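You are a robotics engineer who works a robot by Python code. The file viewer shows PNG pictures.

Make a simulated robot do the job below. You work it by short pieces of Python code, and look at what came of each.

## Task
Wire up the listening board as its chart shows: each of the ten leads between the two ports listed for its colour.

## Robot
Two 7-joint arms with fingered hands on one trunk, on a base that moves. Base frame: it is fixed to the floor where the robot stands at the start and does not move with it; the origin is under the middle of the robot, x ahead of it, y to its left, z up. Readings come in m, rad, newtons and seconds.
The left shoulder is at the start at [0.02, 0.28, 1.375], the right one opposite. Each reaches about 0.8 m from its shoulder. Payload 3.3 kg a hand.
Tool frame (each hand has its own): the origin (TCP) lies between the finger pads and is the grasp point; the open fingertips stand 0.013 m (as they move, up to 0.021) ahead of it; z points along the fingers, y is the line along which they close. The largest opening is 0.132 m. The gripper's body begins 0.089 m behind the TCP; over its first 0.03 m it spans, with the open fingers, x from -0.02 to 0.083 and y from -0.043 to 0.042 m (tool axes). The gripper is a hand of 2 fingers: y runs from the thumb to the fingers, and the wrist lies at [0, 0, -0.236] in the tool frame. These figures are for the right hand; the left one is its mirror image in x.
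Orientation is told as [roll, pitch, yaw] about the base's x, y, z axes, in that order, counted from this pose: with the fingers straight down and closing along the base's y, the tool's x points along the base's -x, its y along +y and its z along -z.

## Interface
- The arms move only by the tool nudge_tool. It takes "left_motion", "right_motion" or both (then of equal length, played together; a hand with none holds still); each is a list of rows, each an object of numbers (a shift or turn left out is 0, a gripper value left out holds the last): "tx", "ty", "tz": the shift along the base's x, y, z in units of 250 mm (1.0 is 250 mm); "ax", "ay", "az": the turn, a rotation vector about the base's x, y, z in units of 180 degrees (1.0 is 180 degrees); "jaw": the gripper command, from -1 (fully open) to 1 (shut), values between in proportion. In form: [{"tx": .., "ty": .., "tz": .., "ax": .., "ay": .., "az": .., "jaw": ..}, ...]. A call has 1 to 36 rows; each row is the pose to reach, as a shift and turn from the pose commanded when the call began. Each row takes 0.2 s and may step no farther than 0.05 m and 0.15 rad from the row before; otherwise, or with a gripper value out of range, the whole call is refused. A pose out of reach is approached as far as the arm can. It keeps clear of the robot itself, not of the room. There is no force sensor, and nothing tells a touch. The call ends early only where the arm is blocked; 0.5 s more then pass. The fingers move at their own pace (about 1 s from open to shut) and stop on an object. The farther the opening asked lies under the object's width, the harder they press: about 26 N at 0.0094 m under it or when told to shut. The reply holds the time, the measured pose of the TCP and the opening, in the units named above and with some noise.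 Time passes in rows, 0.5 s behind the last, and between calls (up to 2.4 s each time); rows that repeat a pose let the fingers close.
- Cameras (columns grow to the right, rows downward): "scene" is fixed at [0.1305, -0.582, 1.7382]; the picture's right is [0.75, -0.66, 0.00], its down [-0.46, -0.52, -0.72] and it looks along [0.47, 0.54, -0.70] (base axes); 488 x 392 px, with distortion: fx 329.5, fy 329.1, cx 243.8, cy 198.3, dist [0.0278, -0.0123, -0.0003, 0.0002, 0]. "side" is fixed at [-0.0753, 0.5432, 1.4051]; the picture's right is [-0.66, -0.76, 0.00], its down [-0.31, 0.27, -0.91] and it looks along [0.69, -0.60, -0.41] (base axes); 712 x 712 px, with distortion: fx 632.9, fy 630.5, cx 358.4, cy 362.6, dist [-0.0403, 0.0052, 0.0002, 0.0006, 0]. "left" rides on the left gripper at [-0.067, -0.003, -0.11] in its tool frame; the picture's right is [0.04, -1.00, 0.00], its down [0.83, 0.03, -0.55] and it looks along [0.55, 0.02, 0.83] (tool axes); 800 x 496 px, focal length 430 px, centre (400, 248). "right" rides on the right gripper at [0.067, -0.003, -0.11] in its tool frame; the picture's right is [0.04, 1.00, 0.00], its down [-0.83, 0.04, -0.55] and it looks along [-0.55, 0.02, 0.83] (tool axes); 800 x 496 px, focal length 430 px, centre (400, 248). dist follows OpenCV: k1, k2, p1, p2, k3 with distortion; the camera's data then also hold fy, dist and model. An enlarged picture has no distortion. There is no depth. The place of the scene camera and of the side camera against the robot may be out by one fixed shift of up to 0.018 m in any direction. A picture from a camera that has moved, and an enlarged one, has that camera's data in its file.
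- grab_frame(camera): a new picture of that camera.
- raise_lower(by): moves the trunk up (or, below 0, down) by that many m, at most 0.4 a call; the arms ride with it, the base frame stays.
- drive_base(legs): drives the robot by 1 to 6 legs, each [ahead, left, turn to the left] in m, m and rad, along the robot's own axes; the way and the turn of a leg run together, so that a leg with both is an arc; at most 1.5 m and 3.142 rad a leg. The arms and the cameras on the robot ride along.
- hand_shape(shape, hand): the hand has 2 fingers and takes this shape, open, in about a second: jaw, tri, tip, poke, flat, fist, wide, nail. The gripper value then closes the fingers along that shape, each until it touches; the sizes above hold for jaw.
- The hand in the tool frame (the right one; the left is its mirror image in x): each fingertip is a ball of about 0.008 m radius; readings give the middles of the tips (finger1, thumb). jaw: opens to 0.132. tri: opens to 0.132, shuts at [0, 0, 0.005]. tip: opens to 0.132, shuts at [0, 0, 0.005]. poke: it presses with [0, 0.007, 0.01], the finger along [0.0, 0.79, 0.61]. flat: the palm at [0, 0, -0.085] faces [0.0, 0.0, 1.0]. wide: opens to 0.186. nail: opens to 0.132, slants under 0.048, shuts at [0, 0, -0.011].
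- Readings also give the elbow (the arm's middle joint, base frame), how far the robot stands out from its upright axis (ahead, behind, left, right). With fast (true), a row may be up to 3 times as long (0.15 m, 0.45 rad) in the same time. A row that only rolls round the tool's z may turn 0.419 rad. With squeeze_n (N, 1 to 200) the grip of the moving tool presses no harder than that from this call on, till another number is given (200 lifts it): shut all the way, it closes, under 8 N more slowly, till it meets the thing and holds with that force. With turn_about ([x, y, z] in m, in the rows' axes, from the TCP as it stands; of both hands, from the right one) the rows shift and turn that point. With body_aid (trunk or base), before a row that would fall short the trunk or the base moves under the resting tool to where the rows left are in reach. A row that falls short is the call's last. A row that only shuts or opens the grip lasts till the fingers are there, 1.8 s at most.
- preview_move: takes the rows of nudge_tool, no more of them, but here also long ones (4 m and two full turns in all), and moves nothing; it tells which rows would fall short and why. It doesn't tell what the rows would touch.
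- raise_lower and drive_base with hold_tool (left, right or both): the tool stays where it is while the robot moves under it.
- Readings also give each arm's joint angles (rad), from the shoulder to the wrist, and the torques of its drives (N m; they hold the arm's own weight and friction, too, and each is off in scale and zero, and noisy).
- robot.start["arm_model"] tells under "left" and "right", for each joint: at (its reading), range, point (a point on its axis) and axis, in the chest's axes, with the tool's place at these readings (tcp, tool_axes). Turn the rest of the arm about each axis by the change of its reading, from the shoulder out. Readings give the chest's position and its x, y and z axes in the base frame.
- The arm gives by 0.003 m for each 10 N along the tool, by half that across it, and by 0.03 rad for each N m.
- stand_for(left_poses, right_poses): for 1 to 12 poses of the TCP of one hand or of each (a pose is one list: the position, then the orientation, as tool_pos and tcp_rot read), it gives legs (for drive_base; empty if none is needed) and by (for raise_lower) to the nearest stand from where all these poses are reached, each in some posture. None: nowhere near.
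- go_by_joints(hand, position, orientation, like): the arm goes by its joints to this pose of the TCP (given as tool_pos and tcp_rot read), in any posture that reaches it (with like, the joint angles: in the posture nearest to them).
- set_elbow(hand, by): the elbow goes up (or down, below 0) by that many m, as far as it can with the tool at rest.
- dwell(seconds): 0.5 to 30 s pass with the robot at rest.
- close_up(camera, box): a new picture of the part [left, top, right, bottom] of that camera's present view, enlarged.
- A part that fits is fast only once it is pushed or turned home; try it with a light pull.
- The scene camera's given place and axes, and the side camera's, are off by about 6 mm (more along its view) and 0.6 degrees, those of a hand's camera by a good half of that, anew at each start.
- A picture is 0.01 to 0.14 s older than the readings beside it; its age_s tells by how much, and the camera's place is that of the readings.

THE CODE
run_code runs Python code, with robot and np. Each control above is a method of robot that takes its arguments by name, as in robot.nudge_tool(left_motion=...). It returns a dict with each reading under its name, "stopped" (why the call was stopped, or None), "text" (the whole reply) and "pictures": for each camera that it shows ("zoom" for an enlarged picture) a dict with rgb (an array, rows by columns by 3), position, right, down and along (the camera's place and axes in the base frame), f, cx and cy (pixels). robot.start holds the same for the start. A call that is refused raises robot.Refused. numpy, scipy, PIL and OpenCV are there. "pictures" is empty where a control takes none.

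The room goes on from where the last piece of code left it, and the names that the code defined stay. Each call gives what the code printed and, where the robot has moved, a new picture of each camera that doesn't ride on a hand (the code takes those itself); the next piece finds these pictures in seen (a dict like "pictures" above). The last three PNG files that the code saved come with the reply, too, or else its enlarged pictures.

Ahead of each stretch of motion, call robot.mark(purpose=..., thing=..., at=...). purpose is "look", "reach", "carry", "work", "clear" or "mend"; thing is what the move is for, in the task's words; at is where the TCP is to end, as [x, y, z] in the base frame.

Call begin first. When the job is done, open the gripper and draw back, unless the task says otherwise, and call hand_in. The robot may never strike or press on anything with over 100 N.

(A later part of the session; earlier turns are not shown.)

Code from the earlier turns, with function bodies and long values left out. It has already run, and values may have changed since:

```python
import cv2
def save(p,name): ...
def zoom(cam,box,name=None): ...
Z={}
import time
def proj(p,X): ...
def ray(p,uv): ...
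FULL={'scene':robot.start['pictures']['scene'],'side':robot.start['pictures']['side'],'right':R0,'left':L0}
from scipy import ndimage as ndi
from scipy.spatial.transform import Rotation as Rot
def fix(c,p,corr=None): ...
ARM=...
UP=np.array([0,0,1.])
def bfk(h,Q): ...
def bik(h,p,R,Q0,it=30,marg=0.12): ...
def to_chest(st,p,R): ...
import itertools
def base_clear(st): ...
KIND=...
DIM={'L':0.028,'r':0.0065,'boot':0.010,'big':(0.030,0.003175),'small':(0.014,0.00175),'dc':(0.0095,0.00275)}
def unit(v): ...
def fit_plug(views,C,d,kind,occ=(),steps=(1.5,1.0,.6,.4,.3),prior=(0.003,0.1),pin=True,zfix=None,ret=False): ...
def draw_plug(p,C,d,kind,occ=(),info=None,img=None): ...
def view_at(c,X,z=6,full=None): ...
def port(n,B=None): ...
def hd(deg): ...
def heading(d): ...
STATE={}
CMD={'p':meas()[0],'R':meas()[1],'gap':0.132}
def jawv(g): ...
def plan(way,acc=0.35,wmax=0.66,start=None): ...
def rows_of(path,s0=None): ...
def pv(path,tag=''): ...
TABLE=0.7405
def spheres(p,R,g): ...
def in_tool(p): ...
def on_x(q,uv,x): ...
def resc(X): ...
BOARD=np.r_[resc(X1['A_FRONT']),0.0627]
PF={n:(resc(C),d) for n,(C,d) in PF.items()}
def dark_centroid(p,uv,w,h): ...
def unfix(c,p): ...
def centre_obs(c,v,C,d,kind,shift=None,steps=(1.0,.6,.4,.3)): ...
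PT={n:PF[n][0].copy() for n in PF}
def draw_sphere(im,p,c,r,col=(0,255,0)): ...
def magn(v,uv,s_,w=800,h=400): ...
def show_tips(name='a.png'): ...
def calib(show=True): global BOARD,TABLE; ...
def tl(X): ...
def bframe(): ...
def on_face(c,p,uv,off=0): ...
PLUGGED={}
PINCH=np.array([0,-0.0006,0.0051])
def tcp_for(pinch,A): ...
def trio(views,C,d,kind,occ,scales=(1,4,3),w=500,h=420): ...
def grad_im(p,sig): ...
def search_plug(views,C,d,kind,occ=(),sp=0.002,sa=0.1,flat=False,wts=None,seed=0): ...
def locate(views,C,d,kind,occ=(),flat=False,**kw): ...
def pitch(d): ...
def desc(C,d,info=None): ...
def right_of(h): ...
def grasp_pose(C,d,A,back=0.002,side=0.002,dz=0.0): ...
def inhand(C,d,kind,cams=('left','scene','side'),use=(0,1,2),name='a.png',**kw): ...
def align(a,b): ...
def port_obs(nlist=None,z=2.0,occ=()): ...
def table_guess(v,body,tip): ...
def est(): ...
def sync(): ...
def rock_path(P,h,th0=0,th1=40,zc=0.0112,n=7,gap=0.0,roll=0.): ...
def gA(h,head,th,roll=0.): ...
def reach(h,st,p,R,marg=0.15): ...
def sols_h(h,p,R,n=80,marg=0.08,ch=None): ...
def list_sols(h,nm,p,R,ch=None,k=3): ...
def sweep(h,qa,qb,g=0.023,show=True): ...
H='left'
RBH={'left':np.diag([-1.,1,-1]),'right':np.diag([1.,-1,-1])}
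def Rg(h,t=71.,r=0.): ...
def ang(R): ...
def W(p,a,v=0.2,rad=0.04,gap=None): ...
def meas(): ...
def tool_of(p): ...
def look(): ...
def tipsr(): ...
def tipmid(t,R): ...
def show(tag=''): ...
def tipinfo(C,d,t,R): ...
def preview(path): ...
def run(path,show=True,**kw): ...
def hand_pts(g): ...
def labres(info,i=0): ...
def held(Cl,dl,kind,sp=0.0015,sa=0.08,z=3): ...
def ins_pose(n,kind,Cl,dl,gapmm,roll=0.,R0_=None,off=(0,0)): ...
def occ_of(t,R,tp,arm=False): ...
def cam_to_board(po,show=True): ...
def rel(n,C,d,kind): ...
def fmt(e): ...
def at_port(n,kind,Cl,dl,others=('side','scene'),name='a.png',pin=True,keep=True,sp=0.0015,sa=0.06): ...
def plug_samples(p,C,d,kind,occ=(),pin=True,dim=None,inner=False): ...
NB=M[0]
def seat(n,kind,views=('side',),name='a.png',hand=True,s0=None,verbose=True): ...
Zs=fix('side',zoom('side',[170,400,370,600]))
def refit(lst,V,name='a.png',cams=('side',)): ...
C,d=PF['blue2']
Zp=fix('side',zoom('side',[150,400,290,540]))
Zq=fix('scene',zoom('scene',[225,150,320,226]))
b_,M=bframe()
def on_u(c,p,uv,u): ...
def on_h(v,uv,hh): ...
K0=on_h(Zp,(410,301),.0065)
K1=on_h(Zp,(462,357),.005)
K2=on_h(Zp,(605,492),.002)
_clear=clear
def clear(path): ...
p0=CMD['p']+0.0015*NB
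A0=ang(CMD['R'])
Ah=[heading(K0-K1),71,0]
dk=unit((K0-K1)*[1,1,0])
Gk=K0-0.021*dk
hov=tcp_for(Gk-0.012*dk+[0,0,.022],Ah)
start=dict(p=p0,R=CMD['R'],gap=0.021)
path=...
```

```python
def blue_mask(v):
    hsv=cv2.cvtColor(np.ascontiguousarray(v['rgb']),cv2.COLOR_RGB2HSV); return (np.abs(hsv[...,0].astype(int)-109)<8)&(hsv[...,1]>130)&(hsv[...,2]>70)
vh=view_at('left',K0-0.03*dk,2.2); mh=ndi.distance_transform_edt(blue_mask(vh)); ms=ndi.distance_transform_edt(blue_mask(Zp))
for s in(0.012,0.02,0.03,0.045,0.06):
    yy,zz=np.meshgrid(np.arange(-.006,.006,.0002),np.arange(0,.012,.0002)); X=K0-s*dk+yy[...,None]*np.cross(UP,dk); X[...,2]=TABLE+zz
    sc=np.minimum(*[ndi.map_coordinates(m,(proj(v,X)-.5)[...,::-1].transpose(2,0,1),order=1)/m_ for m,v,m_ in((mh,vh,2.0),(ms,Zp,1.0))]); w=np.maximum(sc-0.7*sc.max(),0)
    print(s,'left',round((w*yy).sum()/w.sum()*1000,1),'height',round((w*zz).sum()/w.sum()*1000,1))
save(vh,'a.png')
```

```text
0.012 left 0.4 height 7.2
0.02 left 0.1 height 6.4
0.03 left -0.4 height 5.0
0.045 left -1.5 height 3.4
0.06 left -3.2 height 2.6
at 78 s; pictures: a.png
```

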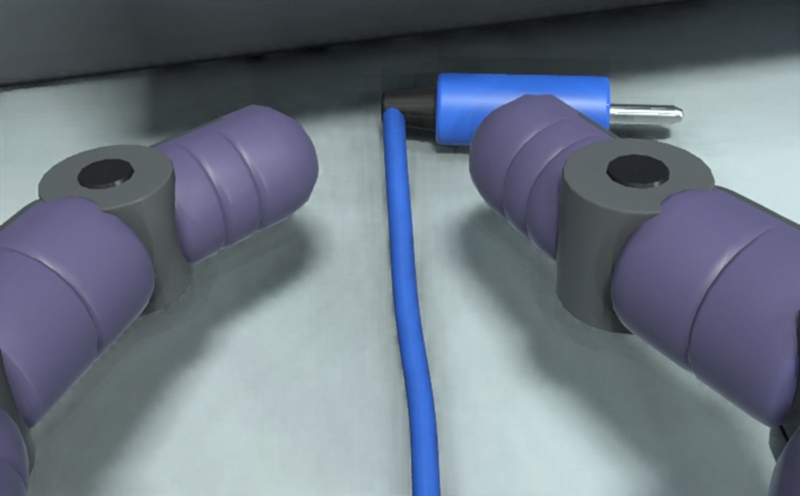

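```python
t,R=sync(); Gk=K0-0.020*dk; Gk[2]=TABLE+.0084-.001; p1=tcp_for(Gk,Ah)
r=run(plan([W(tcp_for(Gk-0.003*dk+[0,0,.008],Ah),Ah,v=.05,rad=.005),W(p1,Ah,v=.025)])+[(p1,Rg(*Ah),0.021)]+[(p1,Rg(*Ah),0.0)]*3,squeeze_n=6); t,R=show('closed'); ims=[view_at('left',Gk,2.2)['rgb']]
path=plan([W(p1+[-.02,-.002,.026],Ah,v=.05)]); print(clear(path)); r=run(path); t,R=show('up'); ims.append(view_at('left',tipmid(t,R),2.2)['rgb'])
save(np.hstack(ims),'a.png'); save(view_at('side',Gk,6),'b.png')
```

```text
t 81.2 rows 8 at [0.8321 0.0553 0.7506] [-4.3 71.1  0.2] err [-0.2  0.3  2.1] gap 0.0 q [-0.5   0.57  0.08  1.42  0.41 -0.02  2.39]
closed pic [0.8318 0.0563 0.7498] [-4.4 71.3  0.3] err [-0.5  1.3  1.4] tips [[9.1, 6.9], [-7.1, 5.9]]
{'board': (34.3, 'F0', 0), 'table': (5.0, 'T0', 0), 'plugs': (77.4, 'T1', 'A_FRONT', 3)}
t 82.4 rows 4 at [0.8107 0.0531 0.7744] [-4.3 71.   0.2] err [-1.6  0.1 -0.1] gap 0.0 q [-0.62  0.58  0.12  1.61  0.44 -0.1   2.37]
up pic [0.8119 0.0523 0.7745] [-4.4 70.9  0.2] err [-0.4 -0.7  0. ] tips [[9.1, 6.9], [-7.5, 7.0]]
at 82 s; pictures: scene, side, a.png, b.png
```

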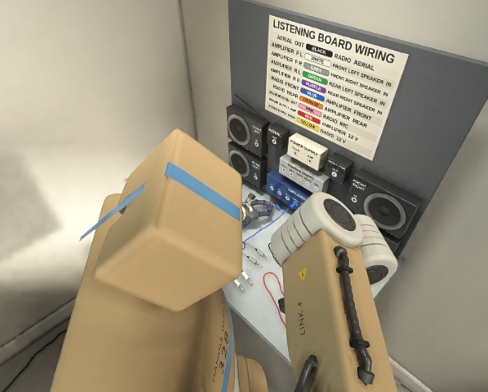

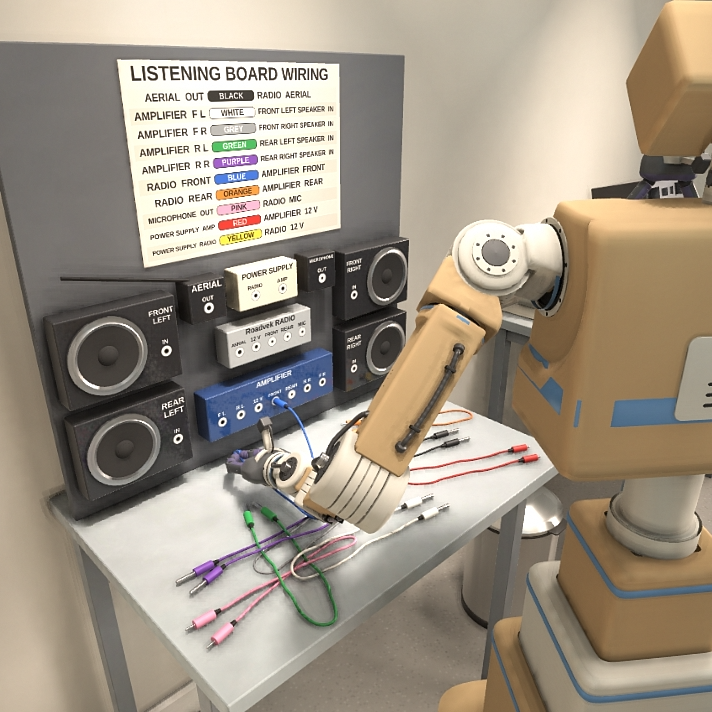

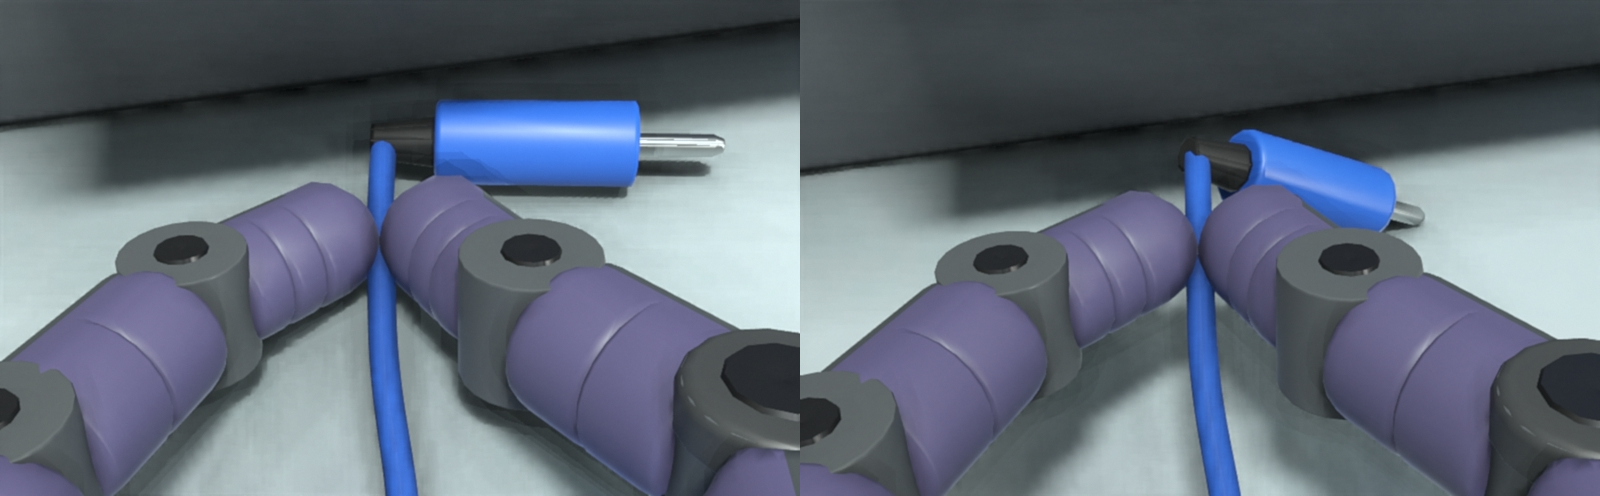

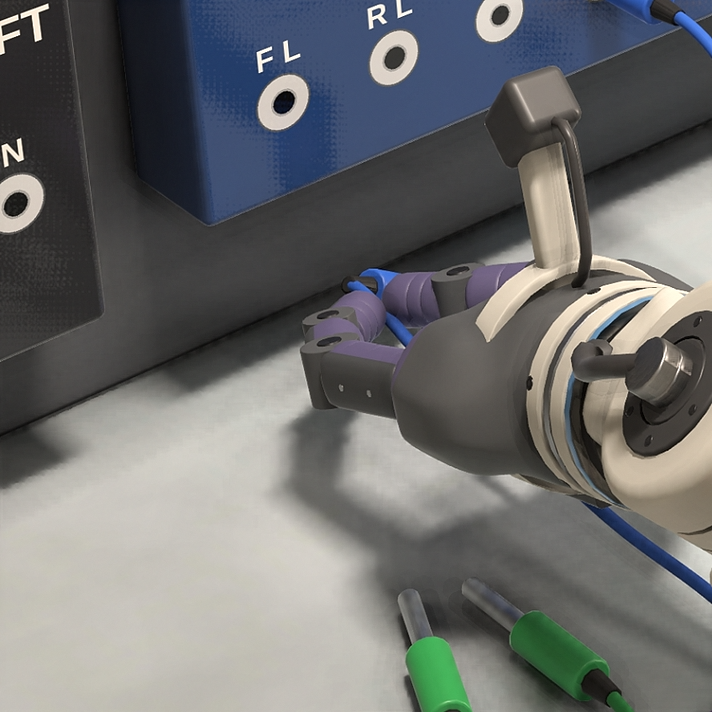

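```python
p0=CMD['p'].copy()
path=plan([W(p0+[-.026,-.018,.003],Ah,v=.05,rad=.015),W(p0+[-.062,-.021,-.021],Ah,v=.045)]); print(clear(path)); r=run(path); t,R=show('laid')
save(FULL['left'],'a.png')
```

```text
{'board': (38.5, 'F0', 0), 'table': (4.3, 'T0', 8), 'plugs': (76.8, 'T1', 'A_FRONT', 0)}
t 84.5 rows 9 at [0.7494 0.032  0.7535] [-4.4 71.   0.2] err [-0.9 -0.   0. ] gap 0.0 q [-0.69  0.43  0.05  1.67  0.54 -0.02  2.24]
laid pic [0.7485 0.0314 0.7537] [-4.4 71.   0.2] err [-1.9 -0.6  0.2] tips [[9.1, 6.9], [-7.5, 7.0]]
at 85 s; pictures: scene, side, a.png
```

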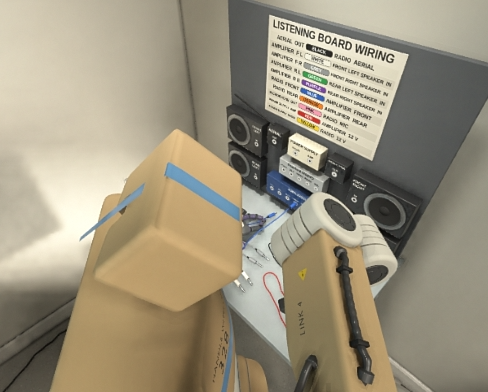

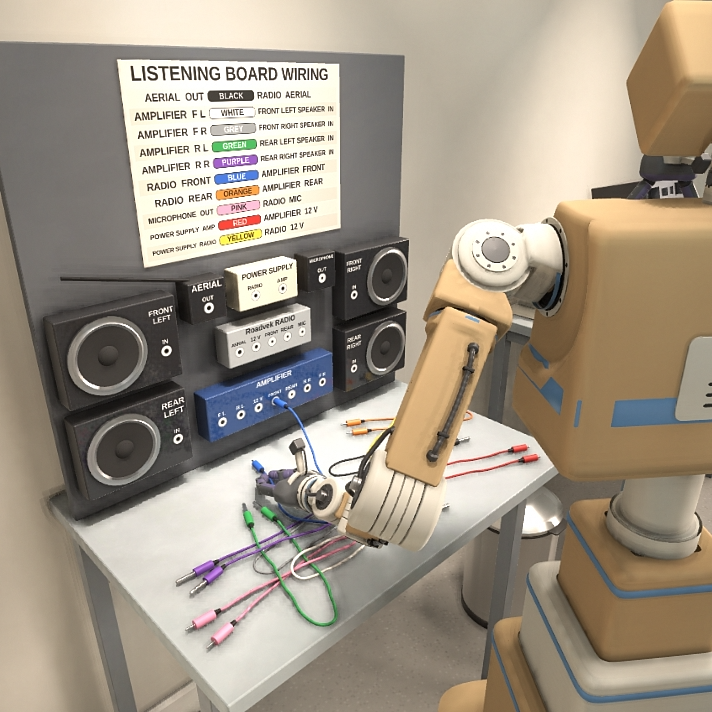

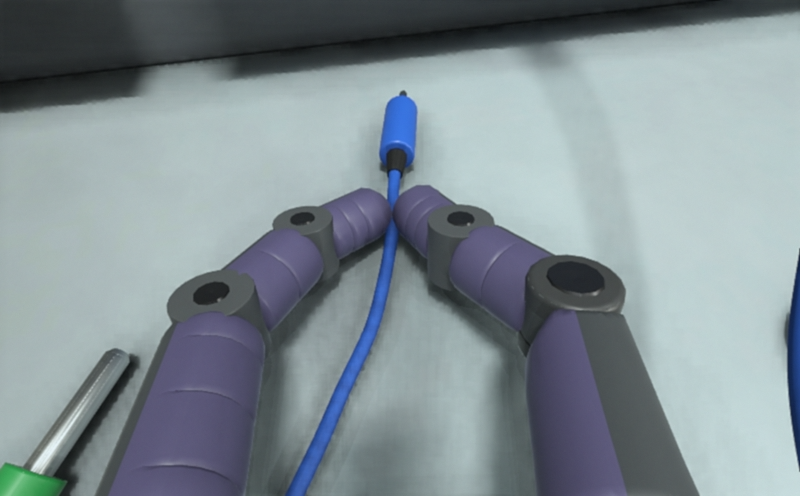

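```python
r=run([(CMD['p'],CMD['R'],0.024)]); t,R=show('open'); p=FULL['left']; save(p,'b.png')
def pick_fit(n,C,d,sp=0.003,sa=0.12,z=3.2,name='a.png'):
    p,t,R=look(); k=KIND[n[:-1]]; occ=occ_of(t,R,tipsr()); v=view_at(H,C+(DIM[k][0]-.012)/2*d,z)
    C,d,info=locate([v],C,d,k,occ,flat=True,sp=sp,sa=sa); print(n,desc(C,d,info)); PF[n]=(C,d); m=magn(v,proj(v,C+.008*d),1,500,496); save(draw_plug(m,C,d,k,occ),name); return C,d,info
C,d=table_guess(fix('left',p),(399,131),(403,92)); print(C,heading(d))
C,d,info=pick_fit('blue2',C,d)
```

```text
t 85.5 rows 1 at [0.7496 0.0321 0.7536] [-4.3 71.   0.2] err [-0.7  0.1  0.1] gap 0.0245 q [-0.69  0.43  0.05  1.67  0.54 -0.02  2.24]
open pic [0.7488 0.0314 0.7538] [-4.4 71.   0.2] err [-1.6 -0.6  0.4] tips [[19.5, 6.1], [-21.2, 5.0]]
[0.80305339 0.02605371 0.7459019 ] -8.660713599159527
blue2 C [0.8169 0.0257 0.7459] head 4.4 pitch -0.0 inl [56]/[59] med [0.025]
at 86 s; pictures: scene, side, b.png, a.png
```

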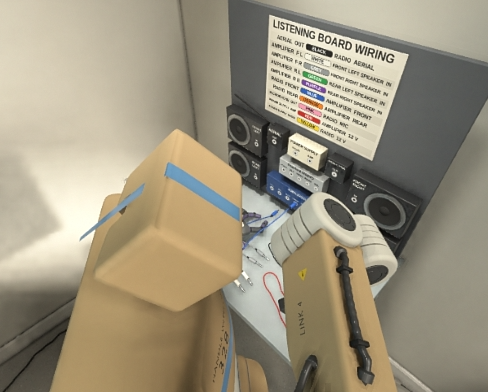

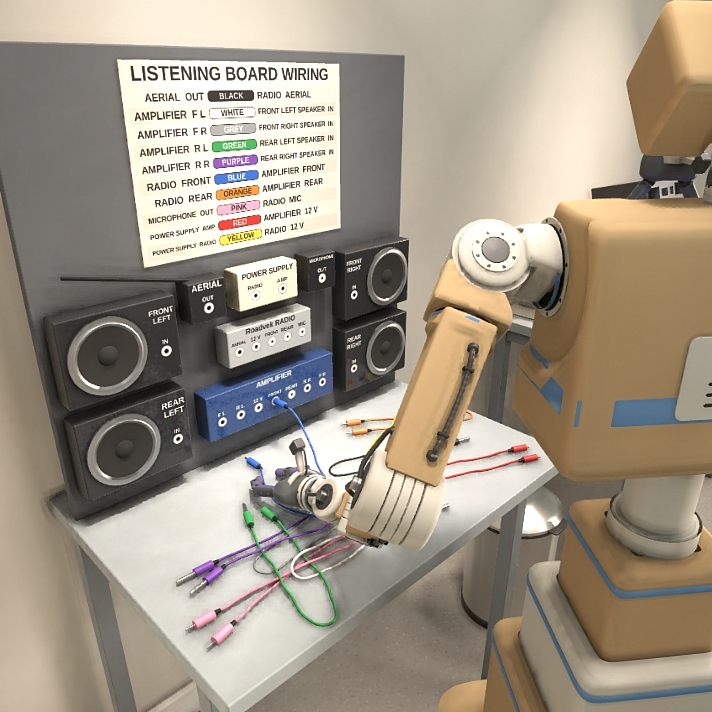

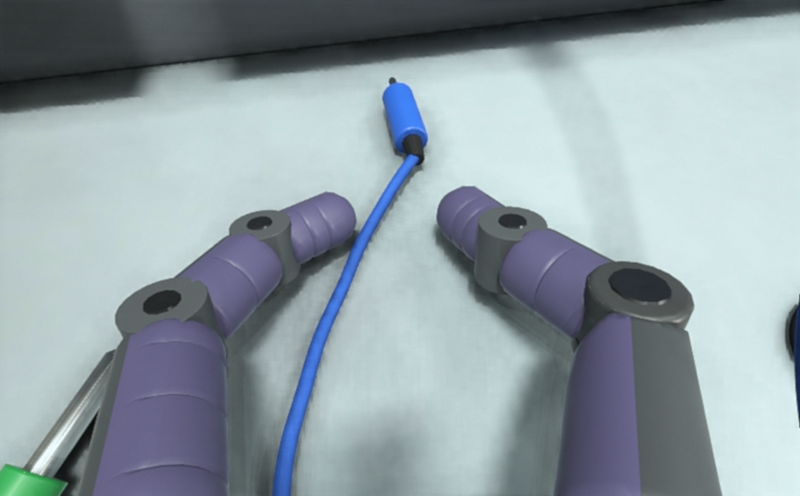

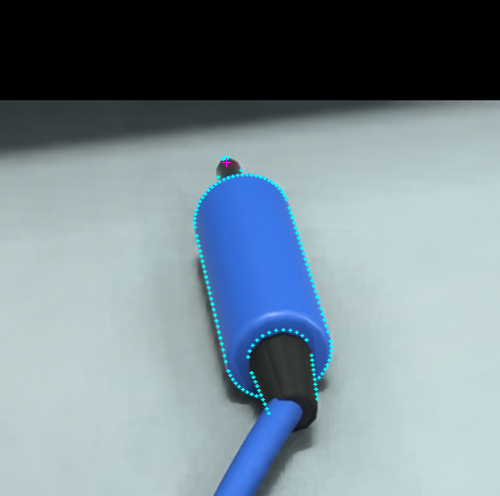

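```python
def stands(h,targets,xs=(0.04,0.08,0.12,0.16,0.2),ys=np.arange(-0.3,0.21,0.05),yaws=(-0.9,-0.75,-0.6,-0.45,-0.3,-0.15,0),zs=(1.1,1.15,1.2,1.25),top=10,marg=0.25,near=None):
    S=np.array(list(itertools.product(xs,ys,yaws,zs))); S=S[base_clear(S)>0.03]; miss=np.zeros((len(targets),len(S)),bool); live=np.arange(len(S))
    for k,(nm,p,hh) in enumerate(targets):
        ok=reach(h,S[live],p,gA(h,*np.atleast_1d(hh)[:1],71,*np.atleast_1d(hh)[1:]),marg); miss[k,live[~ok]]=True; live=np.nonzero(miss.sum(0)<=2)[0]
    cur=np.array(near if near is not None else STATE['robot x, y, heading']+[STATE['chest position'][2]]); dist=np.linalg.norm((S-cur)*[1,1,.35,1],axis=1)
    for i in np.lexsort((dist,miss.sum(0)))[:top]: print(S[i].round(2),round(dist[i],2),[targets[k][0] for k in np.nonzero(miss[:,i])[0]])
    print('all reached:',(miss.sum(0)==0).sum(),'centre',S[miss.sum(0)==0].mean(0).round(2) if (miss.sum(0)==0).any() else None)
def tp(n,roll=0): return [(n,port(n)-0.022*NB,[3.5,roll]),(n+'-',port(n)-0.09*NB,[3.5,roll])]
def tg(n): return [(n,PF[n][0],heading(PF[n][1])),(n+'+',PF[n][0]+[0,0,.06],heading(PF[n][1]))]
t0=time.time(); stands('left',tp('R_FRONT')+tg('blue2')+tg('green1')+tg('green2')+tg('white2')+tp('A_RL')+tp('S_RL')+tp('A_FL')+tp('S_FL')+[('x',np.array([.78,.1,.746]),-60)]); print(time.time()-t0)
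```

```text
[ 0.04 -0.05 -0.75  1.15] 0.29 []
[ 0.12 -0.   -0.45  1.2 ] 0.3 []
[ 0.04 -0.05 -0.6   1.1 ] 0.3 []
[ 0.12 -0.   -0.45  1.15] 0.3 []
[ 0.08 -0.   -0.6   1.15] 0.31 []
[ 0.08 -0.   -0.45  1.1 ] 0.33 []
[ 0.04 -0.   -0.75  1.15] 0.33 []
[ 0.04 -0.   -0.6   1.1 ] 0.34 []
[ 0.04  0.05 -0.75  1.15] 0.37 []
[ 0.04  0.05 -0.9   1.2 ] 0.38 []
all reached: 12 centre [ 0.06  0.02 -0.66  1.15]
5.220921993255615
at 86 s; pictures: none, as the robot has not moved
```

```python
def reach(h,st,p,R,marg=0.15):
    pc,Rc=to_chest(st,p,R); ok=np.zeros(len(pc),bool); w=pc-0.236*Rc[:,:,2]-ARM[h]['pt'][1]
    nw=np.linalg.norm(w,axis=1); cand=(nw<0.57)&(nw>0.22); sg=1 if h=='left' else -1
    for s in ([-0.3,0.6,-0.1,1.5,0.3,0,sg*2.0],[0.3,0.7,-0.9,1.2,-.4,0.3,sg*1.8],[0,0.1,0.4,1.9,0,-.5,sg*1.5],[0.6,0.3,-0.3,0.9,0,-.8,sg*1.5],[-.5,0.4,0.5,1.2,-.7,.5,sg*1.5]):
        i=np.nonzero(cand&~ok)[0]
        if len(i)==0: break
        Q,e=bik(h,pc[i],Rc[i],np.tile(s,(len(i),1)),marg=marg); _,_,P,_=bfk(h,Q)
        good=(e<1e-3)&(P[:,3,2]+st[i,3]>0.84)&(P[:,4,2]+st[i,3]>0.815)&(Q[:,2]<0.9)&(Q[:,2]>-1.9)&(Q[:,6]*sg>0)&~((P[:,3,0]<0.17)&(np.abs(P[:,3,1])<0.28)); ok[i[good]]=True
    return ok
T1=tp('R_FRONT')+tg('blue2')+tg('green1')+tg('green2')+tg('white2')+tp('A_RL')+tp('S_RL')+tp('A_FL')+tp('S_FL')+[('x',np.array([.78,.1,.746]),-60)]
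stands('left',T1,marg=0.2,top=14)
list_sols('right','orange',PF['orange1'][0],gA('right',62,71),ch=(np.array([.12,0,1.12]),Rot.from_euler('z',.6).as_matrix()))
```

```text
[ 0.2 -0.3 -0.6  1.2] 0.02 ['R_FRONT', 'R_FRONT-', 'blue2']
[ 0.2  -0.25 -0.6   1.2 ] 0.03 ['R_FRONT-', 'blue2', 'blue2+']
[ 0.16 -0.3  -0.6   1.2 ] 0.05 ['R_FRONT', 'R_FRONT-', 'blue2+']
[ 0.2  -0.3  -0.6   1.25] 0.05 ['R_FRONT', 'R_FRONT-', 'blue2+']
[ 0.16 -0.25 -0.6   1.2 ] 0.05 ['R_FRONT', 'R_FRONT-', 'blue2']
[ 0.2  -0.25 -0.6   1.25] 0.05 ['R_FRONT-', 'blue2', 'blue2+']
[ 0.2  -0.25 -0.75  1.2 ] 0.06 ['R_FRONT', 'R_FRONT-', 'blue2']
[ 0.2  -0.3  -0.6   1.15] 0.06 ['R_FRONT', 'R_FRONT-', 'blue2']
[ 0.2  -0.3  -0.45  1.2 ] 0.06 ['R_FRONT', 'R_FRONT-', 'blue2']
[ 0.2  -0.25 -0.6   1.15] 0.06 ['R_FRONT', 'R_FRONT-', 'blue2']
[ 0.2  -0.25 -0.45  1.2 ] 0.06 ['R_FRONT-', 'blue2', 'blue2+']
[ 0.16 -0.3  -0.6   1.25] 0.06 ['R_FRONT', 'R_FRONT-', 'green1']
[ 0.16 -0.3  -0.75  1.2 ] 0.07 ['R_FRONT', 'R_FRONT-', 'blue2+']
[ 0.16 -0.25 -0.6   1.25] 0.07 ['R_FRONT', 'blue2+', 'green1']
all reached: 0 centre None
orange 115
    [ 0.5   0.97 -1.88  0.35  1.28  0.59  0.58] 0.19 elbow [ 0.49 -0.36  0.95]
    [-0.02  1.05 -0.18  0.97 -0.47  0.78 -0.94] 0.94 elbow [ 0.45 -0.41  0.97]
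    [ 0.27  1.2  -1.15  0.95  0.57  0.76 -0.15] 0.9 elbow [ 0.48 -0.41  1.  ]
    [-0.    1.14 -0.51  1.03 -0.02  0.81 -0.59] 0.99 elbow [ 0.46 -0.42  0.99]
at 86 s; pictures: none, as the robot has not moved
```

```python
def gA(h,head,th=71,roll=0.): return Rot.from_euler('ZXY',[head,roll,-th],degrees=True).as_matrix()@RBH[h]
stands('left',T1,marg=0.25,top=14)
```

```text
[ 0.04 -0.05 -0.75  1.15] 0.29 []
[ 0.08 -0.   -0.6   1.15] 0.31 []
[ 0.04 -0.   -0.75  1.15] 0.33 []
[ 0.04  0.05 -0.75  1.15] 0.37 []
[ 0.04  0.05 -0.9   1.2 ] 0.38 []
[ 0.2  -0.3  -0.45  1.25] 0.08 ['x']
[ 0.16 -0.3  -0.45  1.25] 0.09 ['x']
[ 0.16 -0.25 -0.45  1.25] 0.09 ['x']
[ 0.12 -0.25 -0.6   1.25] 0.1 ['x']
[ 0.12 -0.25 -0.45  1.2 ] 0.1 ['x']
[ 0.12 -0.3  -0.45  1.25] 0.11 ['x']
[ 0.12 -0.25 -0.45  1.25] 0.11 ['x']
[ 0.16 -0.2  -0.45  1.25] 0.12 ['x']
[ 0.16 -0.3  -0.3   1.2 ] 0.12 ['x']
all reached: 5 centre [ 0.05  0.01 -0.75  1.16]
at 86 s; pictures: none, as the robot has not moved
```

```python
T2=T1[:-1]+tg('grey2')+tp('A_FR')+tp('S_FR')+tg('red2')+tp('A_12')+tp('P_AMP')+tg('black2')+tp('AER')+tp('R_AER')+tg('yellow2')+tp('P_RADIO')+tp('R_12')
def test_stands(h,S,T,marg=0.2):
    S=np.array(S,float); ok=np.array([reach(h,S,p,gA(h,*np.atleast_1d(hh)[:1],71,*np.atleast_1d(hh)[1:]),marg) for nm,p,hh in T])
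    for i in range(len(S)): print(S[i],[T[k][0] for k in np.nonzero(~ok[:,i])[0]])
test_stands('left',[[.2,-.28,-.615,1.2],[.2,-.28,-.615,1.26],[.135,-.235,-.615,1.2],[.12,-.28,-.615,1.2],[.1,-.25,-.5,1.18],[.1,-.28,-.5,1.15],[.08,-.25,-.6,1.15],[.1,-.2,-.5,1.18]],T2)
```

```text
[ 0.2   -0.28  -0.615  1.2  ] ['R_FRONT-', 'S_FL', 'S_FL-', 'S_FR', 'S_FR-', 'P_AMP', 'P_AMP-', 'AER', 'AER-', 'R_AER-', 'P_RADIO', 'P_RADIO-', 'R_12-']
[ 0.2   -0.28  -0.615  1.26 ] ['R_FRONT-', 'S_FL', 'S_FL-', 'S_FR', 'S_FR-', 'P_AMP', 'P_AMP-', 'AER-', 'yellow2', 'P_RADIO', 'P_RADIO-', 'R_12-']
[ 0.135 -0.235 -0.615  1.2  ] ['S_FL', 'S_FL-', 'S_FR-', 'P_AMP-', 'AER', 'AER-', 'R_AER-', 'yellow2', 'P_RADIO-', 'R_12-']
[ 0.12  -0.28  -0.615  1.2  ] ['S_FL', 'S_FL-', 'S_FR-', 'P_AMP-', 'AER', 'AER-', 'yellow2', 'P_RADIO-']
[ 0.1  -0.25 -0.5   1.18] ['S_FL-', 'black2', 'AER-', 'yellow2', 'yellow2+']
[ 0.1  -0.28 -0.5   1.15] ['S_FL-', 'black2', 'AER-', 'yellow2', 'yellow2+']
[ 0.08 -0.25 -0.6   1.15] ['S_FL', 'S_FL-', 'black2', 'AER-', 'yellow2', 'yellow2+']
[ 0.1  -0.2  -0.5   1.18] ['black2', 'black2+', 'yellow2', 'yellow2+']
at 86 s; pictures: none, as the robot has not moved
```

```python
BACK=0.006; ZC=0.0084
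def grasp_pt(C,d,side=0.,back=None):
    G=C-(BACK if back is None else back)*d+side*np.cross(UP,d); G[2]=TABLE+ZC; return G
def hover_of(C,d,A=None,up=0.018,side=0.): 
    A=A or [heading(d),71,0]; return tcp_for(grasp_pt(C,d,side)-0.005*hd(A[0])+[0,0,up],A),A
def take(n,C,d,A=None,side=0.,back=None,sq=26,press=0.0012,name='a.png'):
    """from the hover: down beside the plug and close; returns the plug's pose in the hand"""
    k=KIND[n[:-1]]; t,R=sync(); A=A or [heading(d),71,0]; A=[ang(R)[0]+(A[0]-ang(R)[0]+180)%360-180]+list(A[1:]); G=grasp_pt(C,d,side,back)-[0,0,press]; p1=tcp_for(G,A); g=CMD['gap']
    path=plan([W(p1+[0,0,.009],A,v=.05,rad=.005),W(p1,A,v=.025)]); path+=[(p1,Rg(*A),g)]; c=clear(path)
    print(c); assert c['board'][0]>1.5
    run(path+[(p1,Rg(*A),0.0)]*2,squeeze_n=sq); p,t,R=look(); occ=occ_of(t,R,tipsr()); C0=tipmid(t,R)+(BACK if back is None else back)*d-[0,0,.002]
    v=view_at(H,C0+(DIM[k][0]-.012)/2*d,3 if k!='big' else 2.5)
    C1,d1=search_plug([v],C0,hd(A[0]),k,occ,sp=[.003,.0015,.001],sa=.06); C1,d1,info=fit_plug([v],C1,d1*[1,1,0],k,occ,steps=(.5,.4,.3,.3),prior=(0.003,0.02))
    print('held',desc(C1,d1,info),labres(info)); tipinfo(C1,d1,t,R); m=magn(v,proj(v,C1+.005*d),1,500,496); save(draw_plug(m,C1,d1,k,occ),name)
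    return (C1-t)@R,d1@R
t,R=sync(); hov,A=hover_of(C,d)
robot.mark(purpose='reach',thing='blue lead',at=list(hov))
path=plan([W(t+[.015,0,.016],[0,71,0],v=.08,rad=.015),W(hov,A,v=.08)]); print(clear(path)); r=run(path)
C,d,info=pick_fit('blue2',C,d,name='b.png')
```

```text
{'board': (49.7, 'T0', 4), 'table': (9.8, 'T0', 0), 'plugs': (64.2, 'T1', 'A_FRONT', 4)}
t 90.3 rows 5 at [0.8012 0.0243 0.7683] [ 3.9 70.9  0.1] err [ 0.1 -0.8  0.8] gap 0.0243 q [-0.51  0.41  0.06  1.66  0.58 -0.23  2.18]
blue2 C [0.8253 0.0325 0.7459] head 1.1 pitch -0.0 inl [22]/[23] med [0.005]
at 91 s; pictures: scene, side, b.png
```

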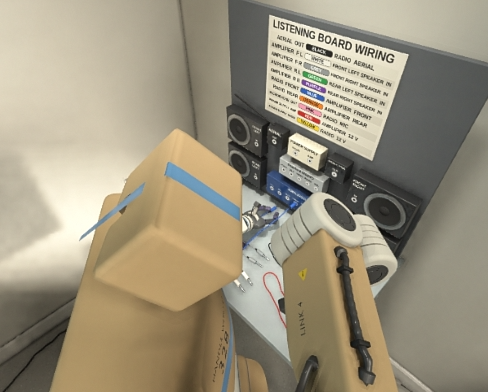

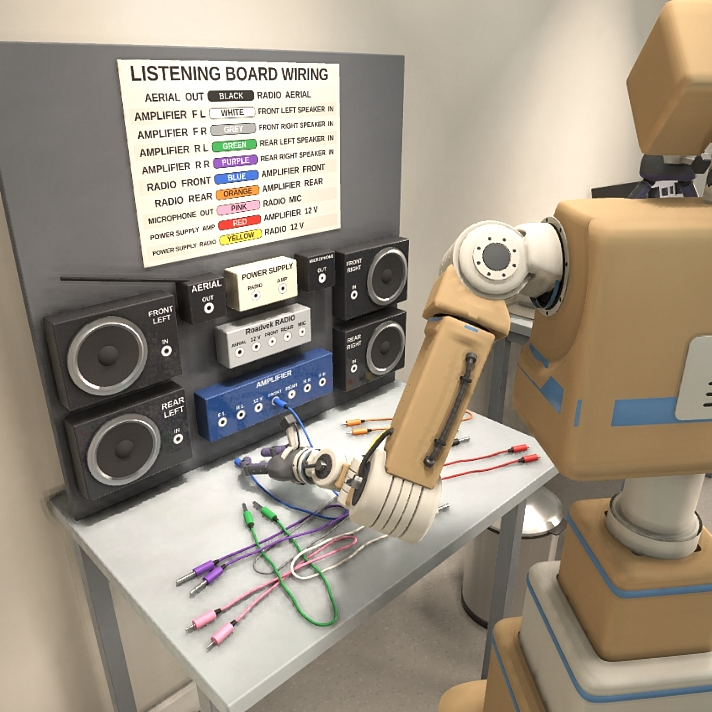

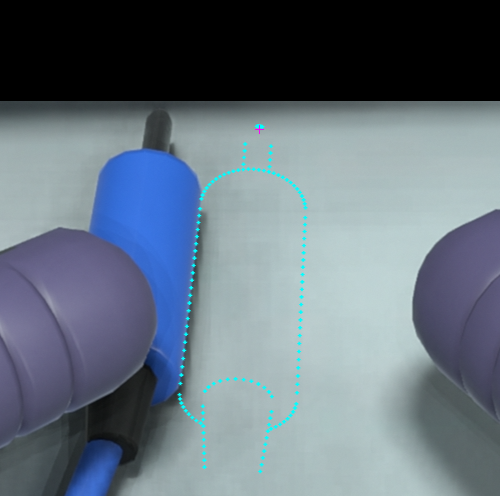

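```python
import inspect
print(BACK,ZC,PINCH,DIM)
p,t,R=look(); print(t,ang(R)); save(p['rgb'],'a.png')
```

```text
0.006 0.0084 [ 0.     -0.0006  0.0051] {'L': 0.03, 'r': 0.00642, 'boot': 0.01, 'big': (0.03, 0.003175), 'small': (0.014, 0.00168), 'dc': (0.009, 0.00275), 'bev': 0.0003, 'fil': 0.0005, 'b0': 0.00385, 'b1': 0.00285, 'tipr': 0.75, 'dtip': 0.0}
[0.80108557 0.02577837 0.76777384] [ 3.83579081 70.91675842  0.09642189]
at 93 s; pictures: a.png
```

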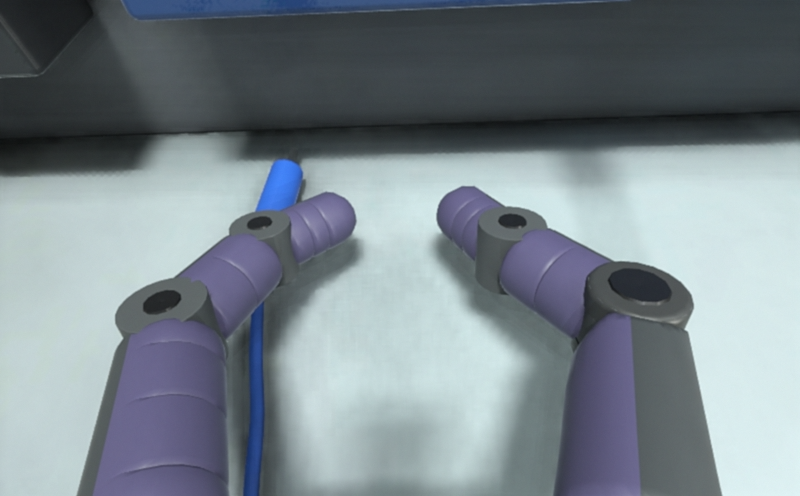

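```python
V=fix(H,p)
z=TABLE+.0065
def onplane(v,uv,z):
    o,d=ray(v,uv); return o+d*(z-o[2])/d[2]
print(onplane(V,(287,170),z),onplane(V,(297,146),z),onplane(V,(257,330),TABLE+.002),onplane(V,(253,480),TABLE+.002))
F=onplane(V,(288,168),z); d0=hd(3); C0=F-.015*d0; print(C0)
C,d,info=pick_fit('blue2',C0,d0,sp=0.002,sa=0.1); print(info)
w=view_at('side',C,6); save(draw_plug(w,C,d,'small',()),'b.png')
```

```text
-2.370282 ],
        [22.527464 , -1.4435244, -2.329503 ]],

       ...,

       [[81.07136  , -5.0540757, -2.2425904],
        [81.19476  , -5.0891423, -2.2274027],
        [81.27254  , -5.189889 , -2.0830145],
        ...,
        [78.146286 , -6.0612855, -2.567625 ],
        [78.69754  , -6.1434355, -2.4317274],
        [78.9179   , -6.146803 , -2.344156 ]],

       [[81.120094 , -4.583974 , -2.4725072],
        [81.28714  , -4.741373 , -2.3775465],
        [81.35494  , -4.98526  , -2.2109566],
        ...,
        [78.24549  , -6.147946 , -2.6407344],
        [78.84193  , -6.2009134, -2.554076 ],
        [79.08031  , -6.2143564, -2.4877028]],

       [[81.1517   , -4.2360973, -2.6961482],
        [81.32046  , -4.4845576, -2.5493257],
        [81.3488   , -4.837483 , -2.3708298],
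        ...,
        [78.32024  , -6.1863728, -2.6829991],
        [78.94844  , -6.1912737, -2.6719549],
        [79.20074  , -6.1840715, -2.6704793]]], shape=(496, 800, 3), dtype=float32)}, array([[0.83551085, 0.07516001, 0.74302572],
       [0.84490046, 0.07498186, 0.74302196],
       [0.84607416, 0.07495959, 0.74302149],
       [0.81929349, 0.0866425 , 0.74933055],
       [0.82046719, 0.08662023, 0.74933008],
       [0.82164089, 0.08659797, 0.74932961],
       [0.82281459, 0.0865757 , 0.74932914],
       [0.8239883 , 0.08655343, 0.74932867],
       [0.825162  , 0.08653116, 0.7493282 ],
       [0.8263357 , 0.08650889, 0.74932773],
       [0.8275094 , 0.08648662, 0.74932726],
       [0.8286831 , 0.08646435, 0.74932679],
       [0.8298568 , 0.08644209, 0.74932632],
       [0.83103051, 0.08641982, 0.74932585],
       [0.83220421, 0.08639755, 0.74932538],
       [0.83337791, 0.08637528, 0.74932491],
       [0.83455161, 0.08635301, 0.74932444],
       [0.83572531, 0.08633074, 0.74932397],
       [0.83689901, 0.08630847, 0.7493235 ],
       [0.83807272, 0.08628621, 0.74932303],
       [0.83924642, 0.08626394, 0.74932256],
       [0.84042012, 0.08624167, 0.74932209],
       [0.84159382, 0.0862194 , 0.74932162],
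       [0.84276752, 0.08619713, 0.74932115],
       [0.84394122, 0.08617486, 0.74932068],
       [0.84511493, 0.08615259, 0.74932021],
       [0.84628863, 0.08613033, 0.74931974],
       [0.8473368 , 0.08574009, 0.74984327],
       [0.84749071, 0.08325506, 0.75170594],
       [0.84750424, 0.08266883, 0.75191669],
       [0.84751779, 0.08145392, 0.75216443],
       [0.84751913, 0.08083627, 0.75220025],
       [0.84751762, 0.08021909, 0.75217723],
       [0.84750786, 0.07900762, 0.75195676],
       [0.84750031, 0.07842387, 0.75176146],
       [0.84749131, 0.07786162, 0.75151165],
       [0.84745688, 0.07635191, 0.75045943],
       [0.84744298, 0.07592245, 0.75001794],
       [0.84742772, 0.07553652, 0.74953712],
       [0.84741087, 0.07519761, 0.74902108],
       [0.84739213, 0.07490887, 0.74847422],
       [0.84737109, 0.07467313, 0.74790121],
       [0.84734727, 0.07449288, 0.74730695],
       [0.84732014, 0.07437038, 0.74669661],
       [0.84728916, 0.07430763, 0.74607565],
       [0.84717093, 0.07449358, 0.74420962],
       [0.8561546 , 0.07906022, 0.7451119 ],
       [0.85495988, 0.08195163, 0.74672926],
       [0.85620966, 0.08192792, 0.74672876],
       [0.85745943, 0.08190421, 0.74672826],
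       [0.85870921, 0.0818805 , 0.74672776],
       [0.86127983, 0.08031275, 0.74679051],
       [0.8612984 , 0.08020069, 0.74675194],
       [0.8613088 , 0.08009085, 0.74670488],
       [0.86131094, 0.07998432, 0.74664979],
       [0.8613048 , 0.07988217, 0.74658722],
       [0.86129042, 0.07978541, 0.7465178 ],
       [0.86126797, 0.07969502, 0.74644222]]), array([[393.25750338, 262.87132897],
       [411.08921203, 209.73038584],
       [413.00225301, 203.24728593],
       [247.17237523, 325.8881468 ],
       [250.20861834, 318.11076029],
       [253.32051357, 310.4449433 ],
       [256.48589764, 302.88056998],
       [259.55282171, 295.35455154],
       [262.6284805 , 287.90960746],
       [265.63028355, 280.51099997],
       [268.53577581, 273.14855811],
       [271.52303786, 265.89399262],
       [274.49922025, 258.70843024],
       [277.36054423, 251.54855279],
       [280.18588417, 244.44562257],
       [283.14645254, 237.46861287],
       [286.02575611, 230.5282405 ],
       [288.82472379, 223.62399536],
       [291.50283834, 216.73846292],
       [294.39574752, 210.00780434],
       [297.17264602, 203.29613062],
       [299.82961641, 196.60101154],
       [302.53537512, 189.99050462],
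       [305.22015943, 183.43532715],
       [307.85049047, 176.92102172],
       [310.5498495 , 170.49721937],
       [313.04646455, 164.05221059],
       [317.07095669, 155.28707217],
       [332.32995505, 143.26809805],
       [336.46114345, 141.94017617],
       [345.43809466, 140.14880656],
       [350.24172939, 140.4226563 ],
       [355.1422369 , 140.55736912],
       [365.22313129, 141.70017497],
       [370.20178931, 143.16981096],
       [375.16350769, 144.79163119],
       [389.13482345, 151.68582149],
       [393.50443498, 154.31903107],
       [397.78714086, 156.99491697],
       [401.5049404 , 160.23976582],
       [404.32078938, 164.16835134],
       [406.91876492, 167.97505595],
       [409.49002341, 171.57184818],
       [411.91059403, 175.12927192],
       [413.12324688, 179.10145702],
       [415.48616123, 190.37657979],
       [396.10463963, 138.2568369 ],
       [366.70883208, 133.7518372 ],
       [369.09550476, 127.37024421],
       [371.56661813, 121.08129153],
       [373.95203481, 114.8194854 ],
       [390.74271212, 102.49919983],
       [391.6732939 , 102.47803736],
       [392.5883527 , 102.65985868],
       [393.51129467, 102.88020666],
       [394.44008865, 103.15667749],
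       [395.33345135, 103.5561359 ],
       [396.12535896, 104.13078114]]), array([[ 0.94792532,  0.31849269],
       [ 0.94792532,  0.31849269],
       [ 0.94792532,  0.31849269],
       [-0.92582678, -0.3779481 ],
       [-0.92582678, -0.3779481 ],
       [-0.92582678, -0.3779481 ],
       [-0.92582678, -0.3779481 ],
       [-0.92582678, -0.3779481 ],
       [-0.92582678, -0.3779481 ],
       [-0.92582678, -0.3779481 ],
       [-0.92582678, -0.3779481 ],
       [-0.92582678, -0.3779481 ],
       [-0.92582678, -0.3779481 ],
       [-0.92582678, -0.3779481 ],
       [-0.92582678, -0.3779481 ],
       [-0.92582678, -0.3779481 ],
       [-0.92582678, -0.3779481 ],
       [-0.92582678, -0.3779481 ],
       [-0.92582678, -0.3779481 ],
       [-0.92582678, -0.3779481 ],
       [-0.92582678, -0.3779481 ],
       [-0.92582678, -0.3779481 ],
       [-0.92582678, -0.3779481 ],
       [-0.92582678, -0.3779481 ],
       [-0.92582678, -0.3779481 ],
       [-0.92582678, -0.3779481 ],
       [-0.92582678, -0.3779481 ],
       [-0.85556601, -0.51769374],
       [-0.3570158 , -0.93409835],
       [-0.25904688, -0.96586475],
       [-0.0802926 , -0.99677134],
       [ 0.00064477, -0.99999979],
       [ 0.07659433, -0.99706234],
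       [ 0.21609175, -0.97637306],
       [ 0.28092141, -0.95973078],
       [ 0.34326103, -0.93924005],
       [ 0.52020932, -0.8540388 ],
       [ 0.57708971, -0.81668076],
       [ 0.6333111 , -0.77389731],
       [ 0.68890854, -0.72484828],
       [ 0.74371232, -0.6684998 ],
       [ 0.79726409, -0.60363066],
       [ 0.84870168, -0.52887187],
       [ 0.89661569, -0.44280956],
       [ 0.93889895, -0.34419291],
       [ 0.99959231,  0.02855202],
       [ 0.94027432,  0.34041769],
       [-0.93461688, -0.35565615],
       [-0.93461688, -0.35565615],
       [-0.93461688, -0.35565615],
       [-0.93461688, -0.35565615],
       [ 0.10397613, -0.99457979],
       [ 0.20008191, -0.97977917],
       [ 0.29334275, -0.95600734],
       [ 0.38310979, -0.92370282],
       [ 0.46880685, -0.8833007 ],
       [ 0.54991058, -0.83522354],
       [ 0.62593077, -0.77987862]]), array([0, 0, 0, 0, 0, 0, 0, 0, 0, 0, 0, 0, 0, 0, 0, 0, 0, 0, 0, 0, 0, 0, 0, 0, 0, 0, 0, 1, 1, 1, 1, 1, 1, 1, 1, 1, 1, 1, 1, 1, 1, 1, 1, 1, 1, 1, 3, 3, 3, 3, 3, 5, 5, 5, 5, 5, 5, 5]), 0.35, np.float64(8.247010441831533))]}
at 94 s; pictures: a.png, b.png
```

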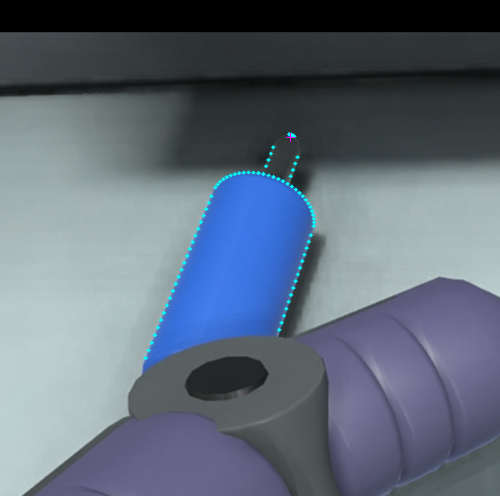

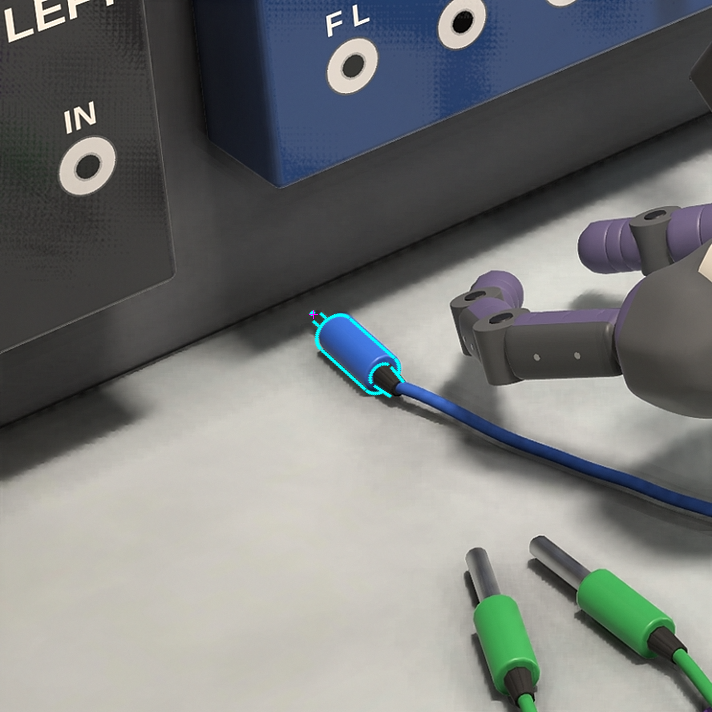

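```python
print(desc(C,d,info)); 
A=[1.,71,0]
ph,A=hover_of(C,d,A,up=0.018)
t,R=sync(); print(t,ph)
path=plan([W(ph,A,v=.08,gap=0.024)])
print(clear(path)); pv(path)
G=grasp_pt(C,d); p1=tcp_for(G,A); print(clear([(p1,Rg(*A),0.024)]))
for n in ['green1','green2']: print(n,PF[n])
```

```text
C [0.8327 0.081  0.7459] head -1.1 pitch 0.0 inl [57]/[58] med [0.011]
[0.80114295 0.02503907 0.76803704] [0.8168564  0.08150132 0.7674623 ]
{'board': (24.4, 'F0', 4), 'table': (18.3, 'T0', 4), 'plugs': (66.4, 'T1', 'A_FRONT', 0)}
 5 every row is in reach
{'board': (31.3, 'F0', 0), 'table': (0.3, 'T0', 0), 'plugs': (104.7, 'T1', 'A_FRONT', 0)}
green1 (array([0.66986694, 0.08851473, 0.74589938]), array([0.99866506, 0.05116831, 0.00706465]))
green2 (array([0.67969295, 0.12153939, 0.74589576]), array([ 0.93927569, -0.34311278,  0.00589979]))
at 94 s; pictures: scene, side
```

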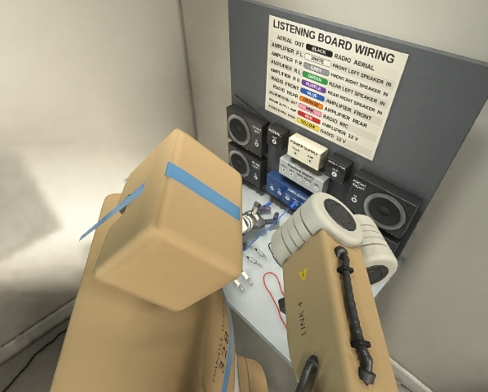

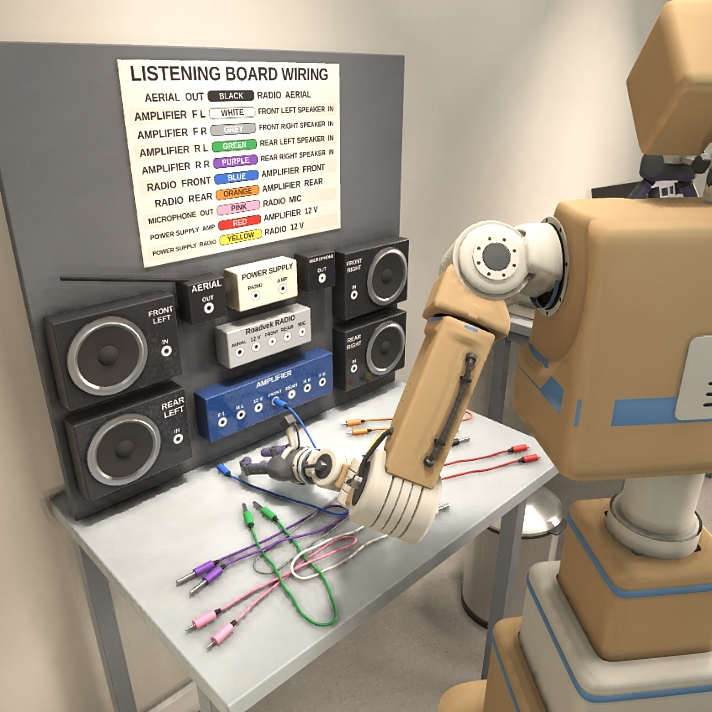

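```python
DONE={'blue1'}
def clear_pf(path,skip=()):
    best=(999,)
    for i,(p,R,g) in enumerate(path):
        c,r,nm=hand_pts(max(g,0.013)); Xw=c@R.T+p
        for n,(Cp,dp) in PF.items():
            if n in DONE or n in skip: continue
            s=np.clip((Xw-Cp)@dp,-.025,.015); dd=np.linalg.norm(Xw-Cp-s[:,None]*dp,axis=1)-r-.0065; j=dd.argmin()
            if dd[j]*1000<best[0]: best=(round(float(dd[j]*1000),1),nm[j],n,i)
    return best
print(list(PF)); print(clear_pf([(p1,Rg(*A),0.024)],['blue2']))
robot.mark(purpose='reach',thing='blue lead, second plug',at=[float(x) for x in p1])
run(path)
C,d,info=pick_fit('blue2',C,d,sp=0.002,sa=0.08)
t,R=show()
```

```text
['red1', 'red2', 'white1', 'white2', 'black1', 'black2', 'grey1', 'grey2', 'yellow1', 'yellow2', 'orange1', 'orange2', 'blue1', 'blue2', 'pink1', 'pink2', 'purple1', 'purple2', 'green1', 'green2']
(17.6, 'flange', 'green1', 0)
t 95.7 rows 5 at [0.819  0.0825 0.7675] [ 1.6 71.  -0.2] err [2.1 1.  0. ] gap 0.0243 q [-0.57  0.54  0.15  1.54  0.46 -0.13  2.38]
blue2 C [0.834  0.0804 0.7459] head -1.0 pitch -0.5 inl [98]/[100] med [0.024]
 pic [0.8191 0.0818 0.7673] [ 1.6 71.  -0.2] err [ 2.3  0.3 -0.2] tips [[19.5, 6.1], [-21.2, 5.0]]
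at 96 s; pictures: scene, side, a.png
```

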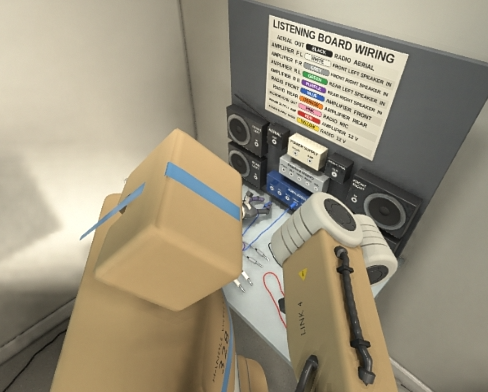

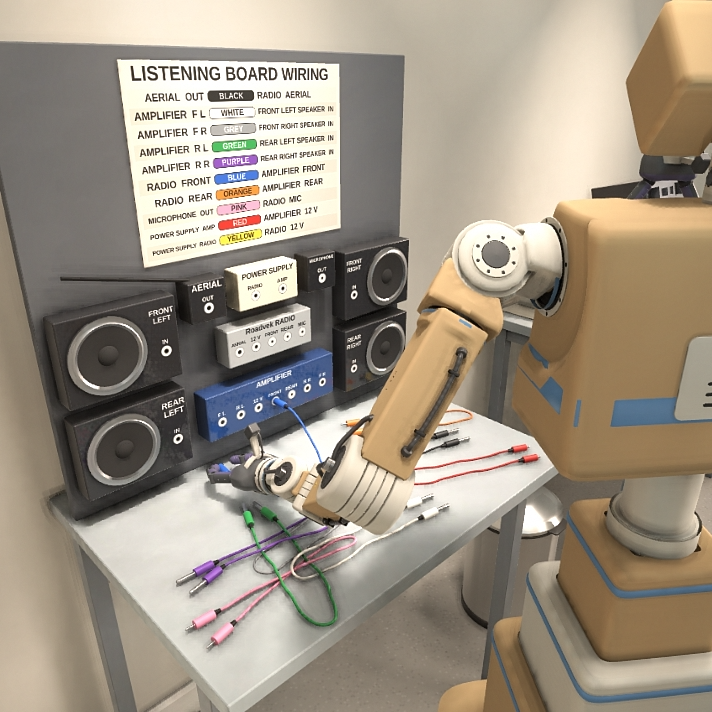

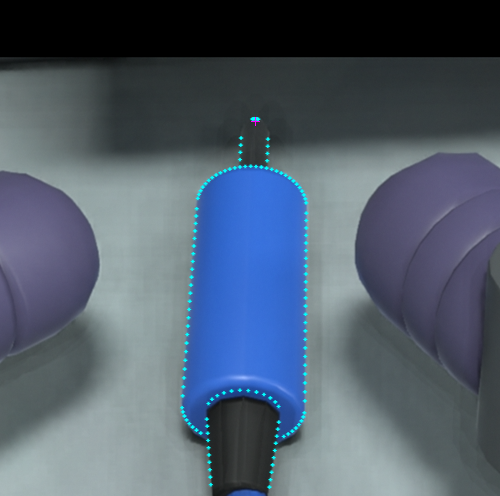

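```python
Cl,dl=take('blue2',C,d,A=[0.,71,0])
print(Cl,dl)
```

```text
{'board': (23.5, 'F0', 0), 'table': (-0.9, 'T0', 3), 'plugs': (97.2, 'T1', 'A_FRONT', 0)}
t 97.7 rows 7 at [0.8212 0.081  0.7494] [-0.2 71.3 -0.2] err [-2.  -0.1  1.1] gap 0.0045 q [-0.52  0.54  0.13  1.42  0.44 -0.03  2.39]
held C [0.833  0.0806 0.7457] head -2.2 pitch 1.4 inl [84]/[87] med [0.026] {0: 0.02, 1: -0.0, 2: -0.01, 3: 0.14, 4: -0.04, 6: -0.02}
tip along -6.3 radial 13.3 up 2.2; tip along -5.9 radial 14.0 up 2.2; 
[-0.00014306 -0.00020154  0.01261311] [-0.34342601 -0.03293565  0.93860205]
at 98 s; pictures: scene, side, a.png
```

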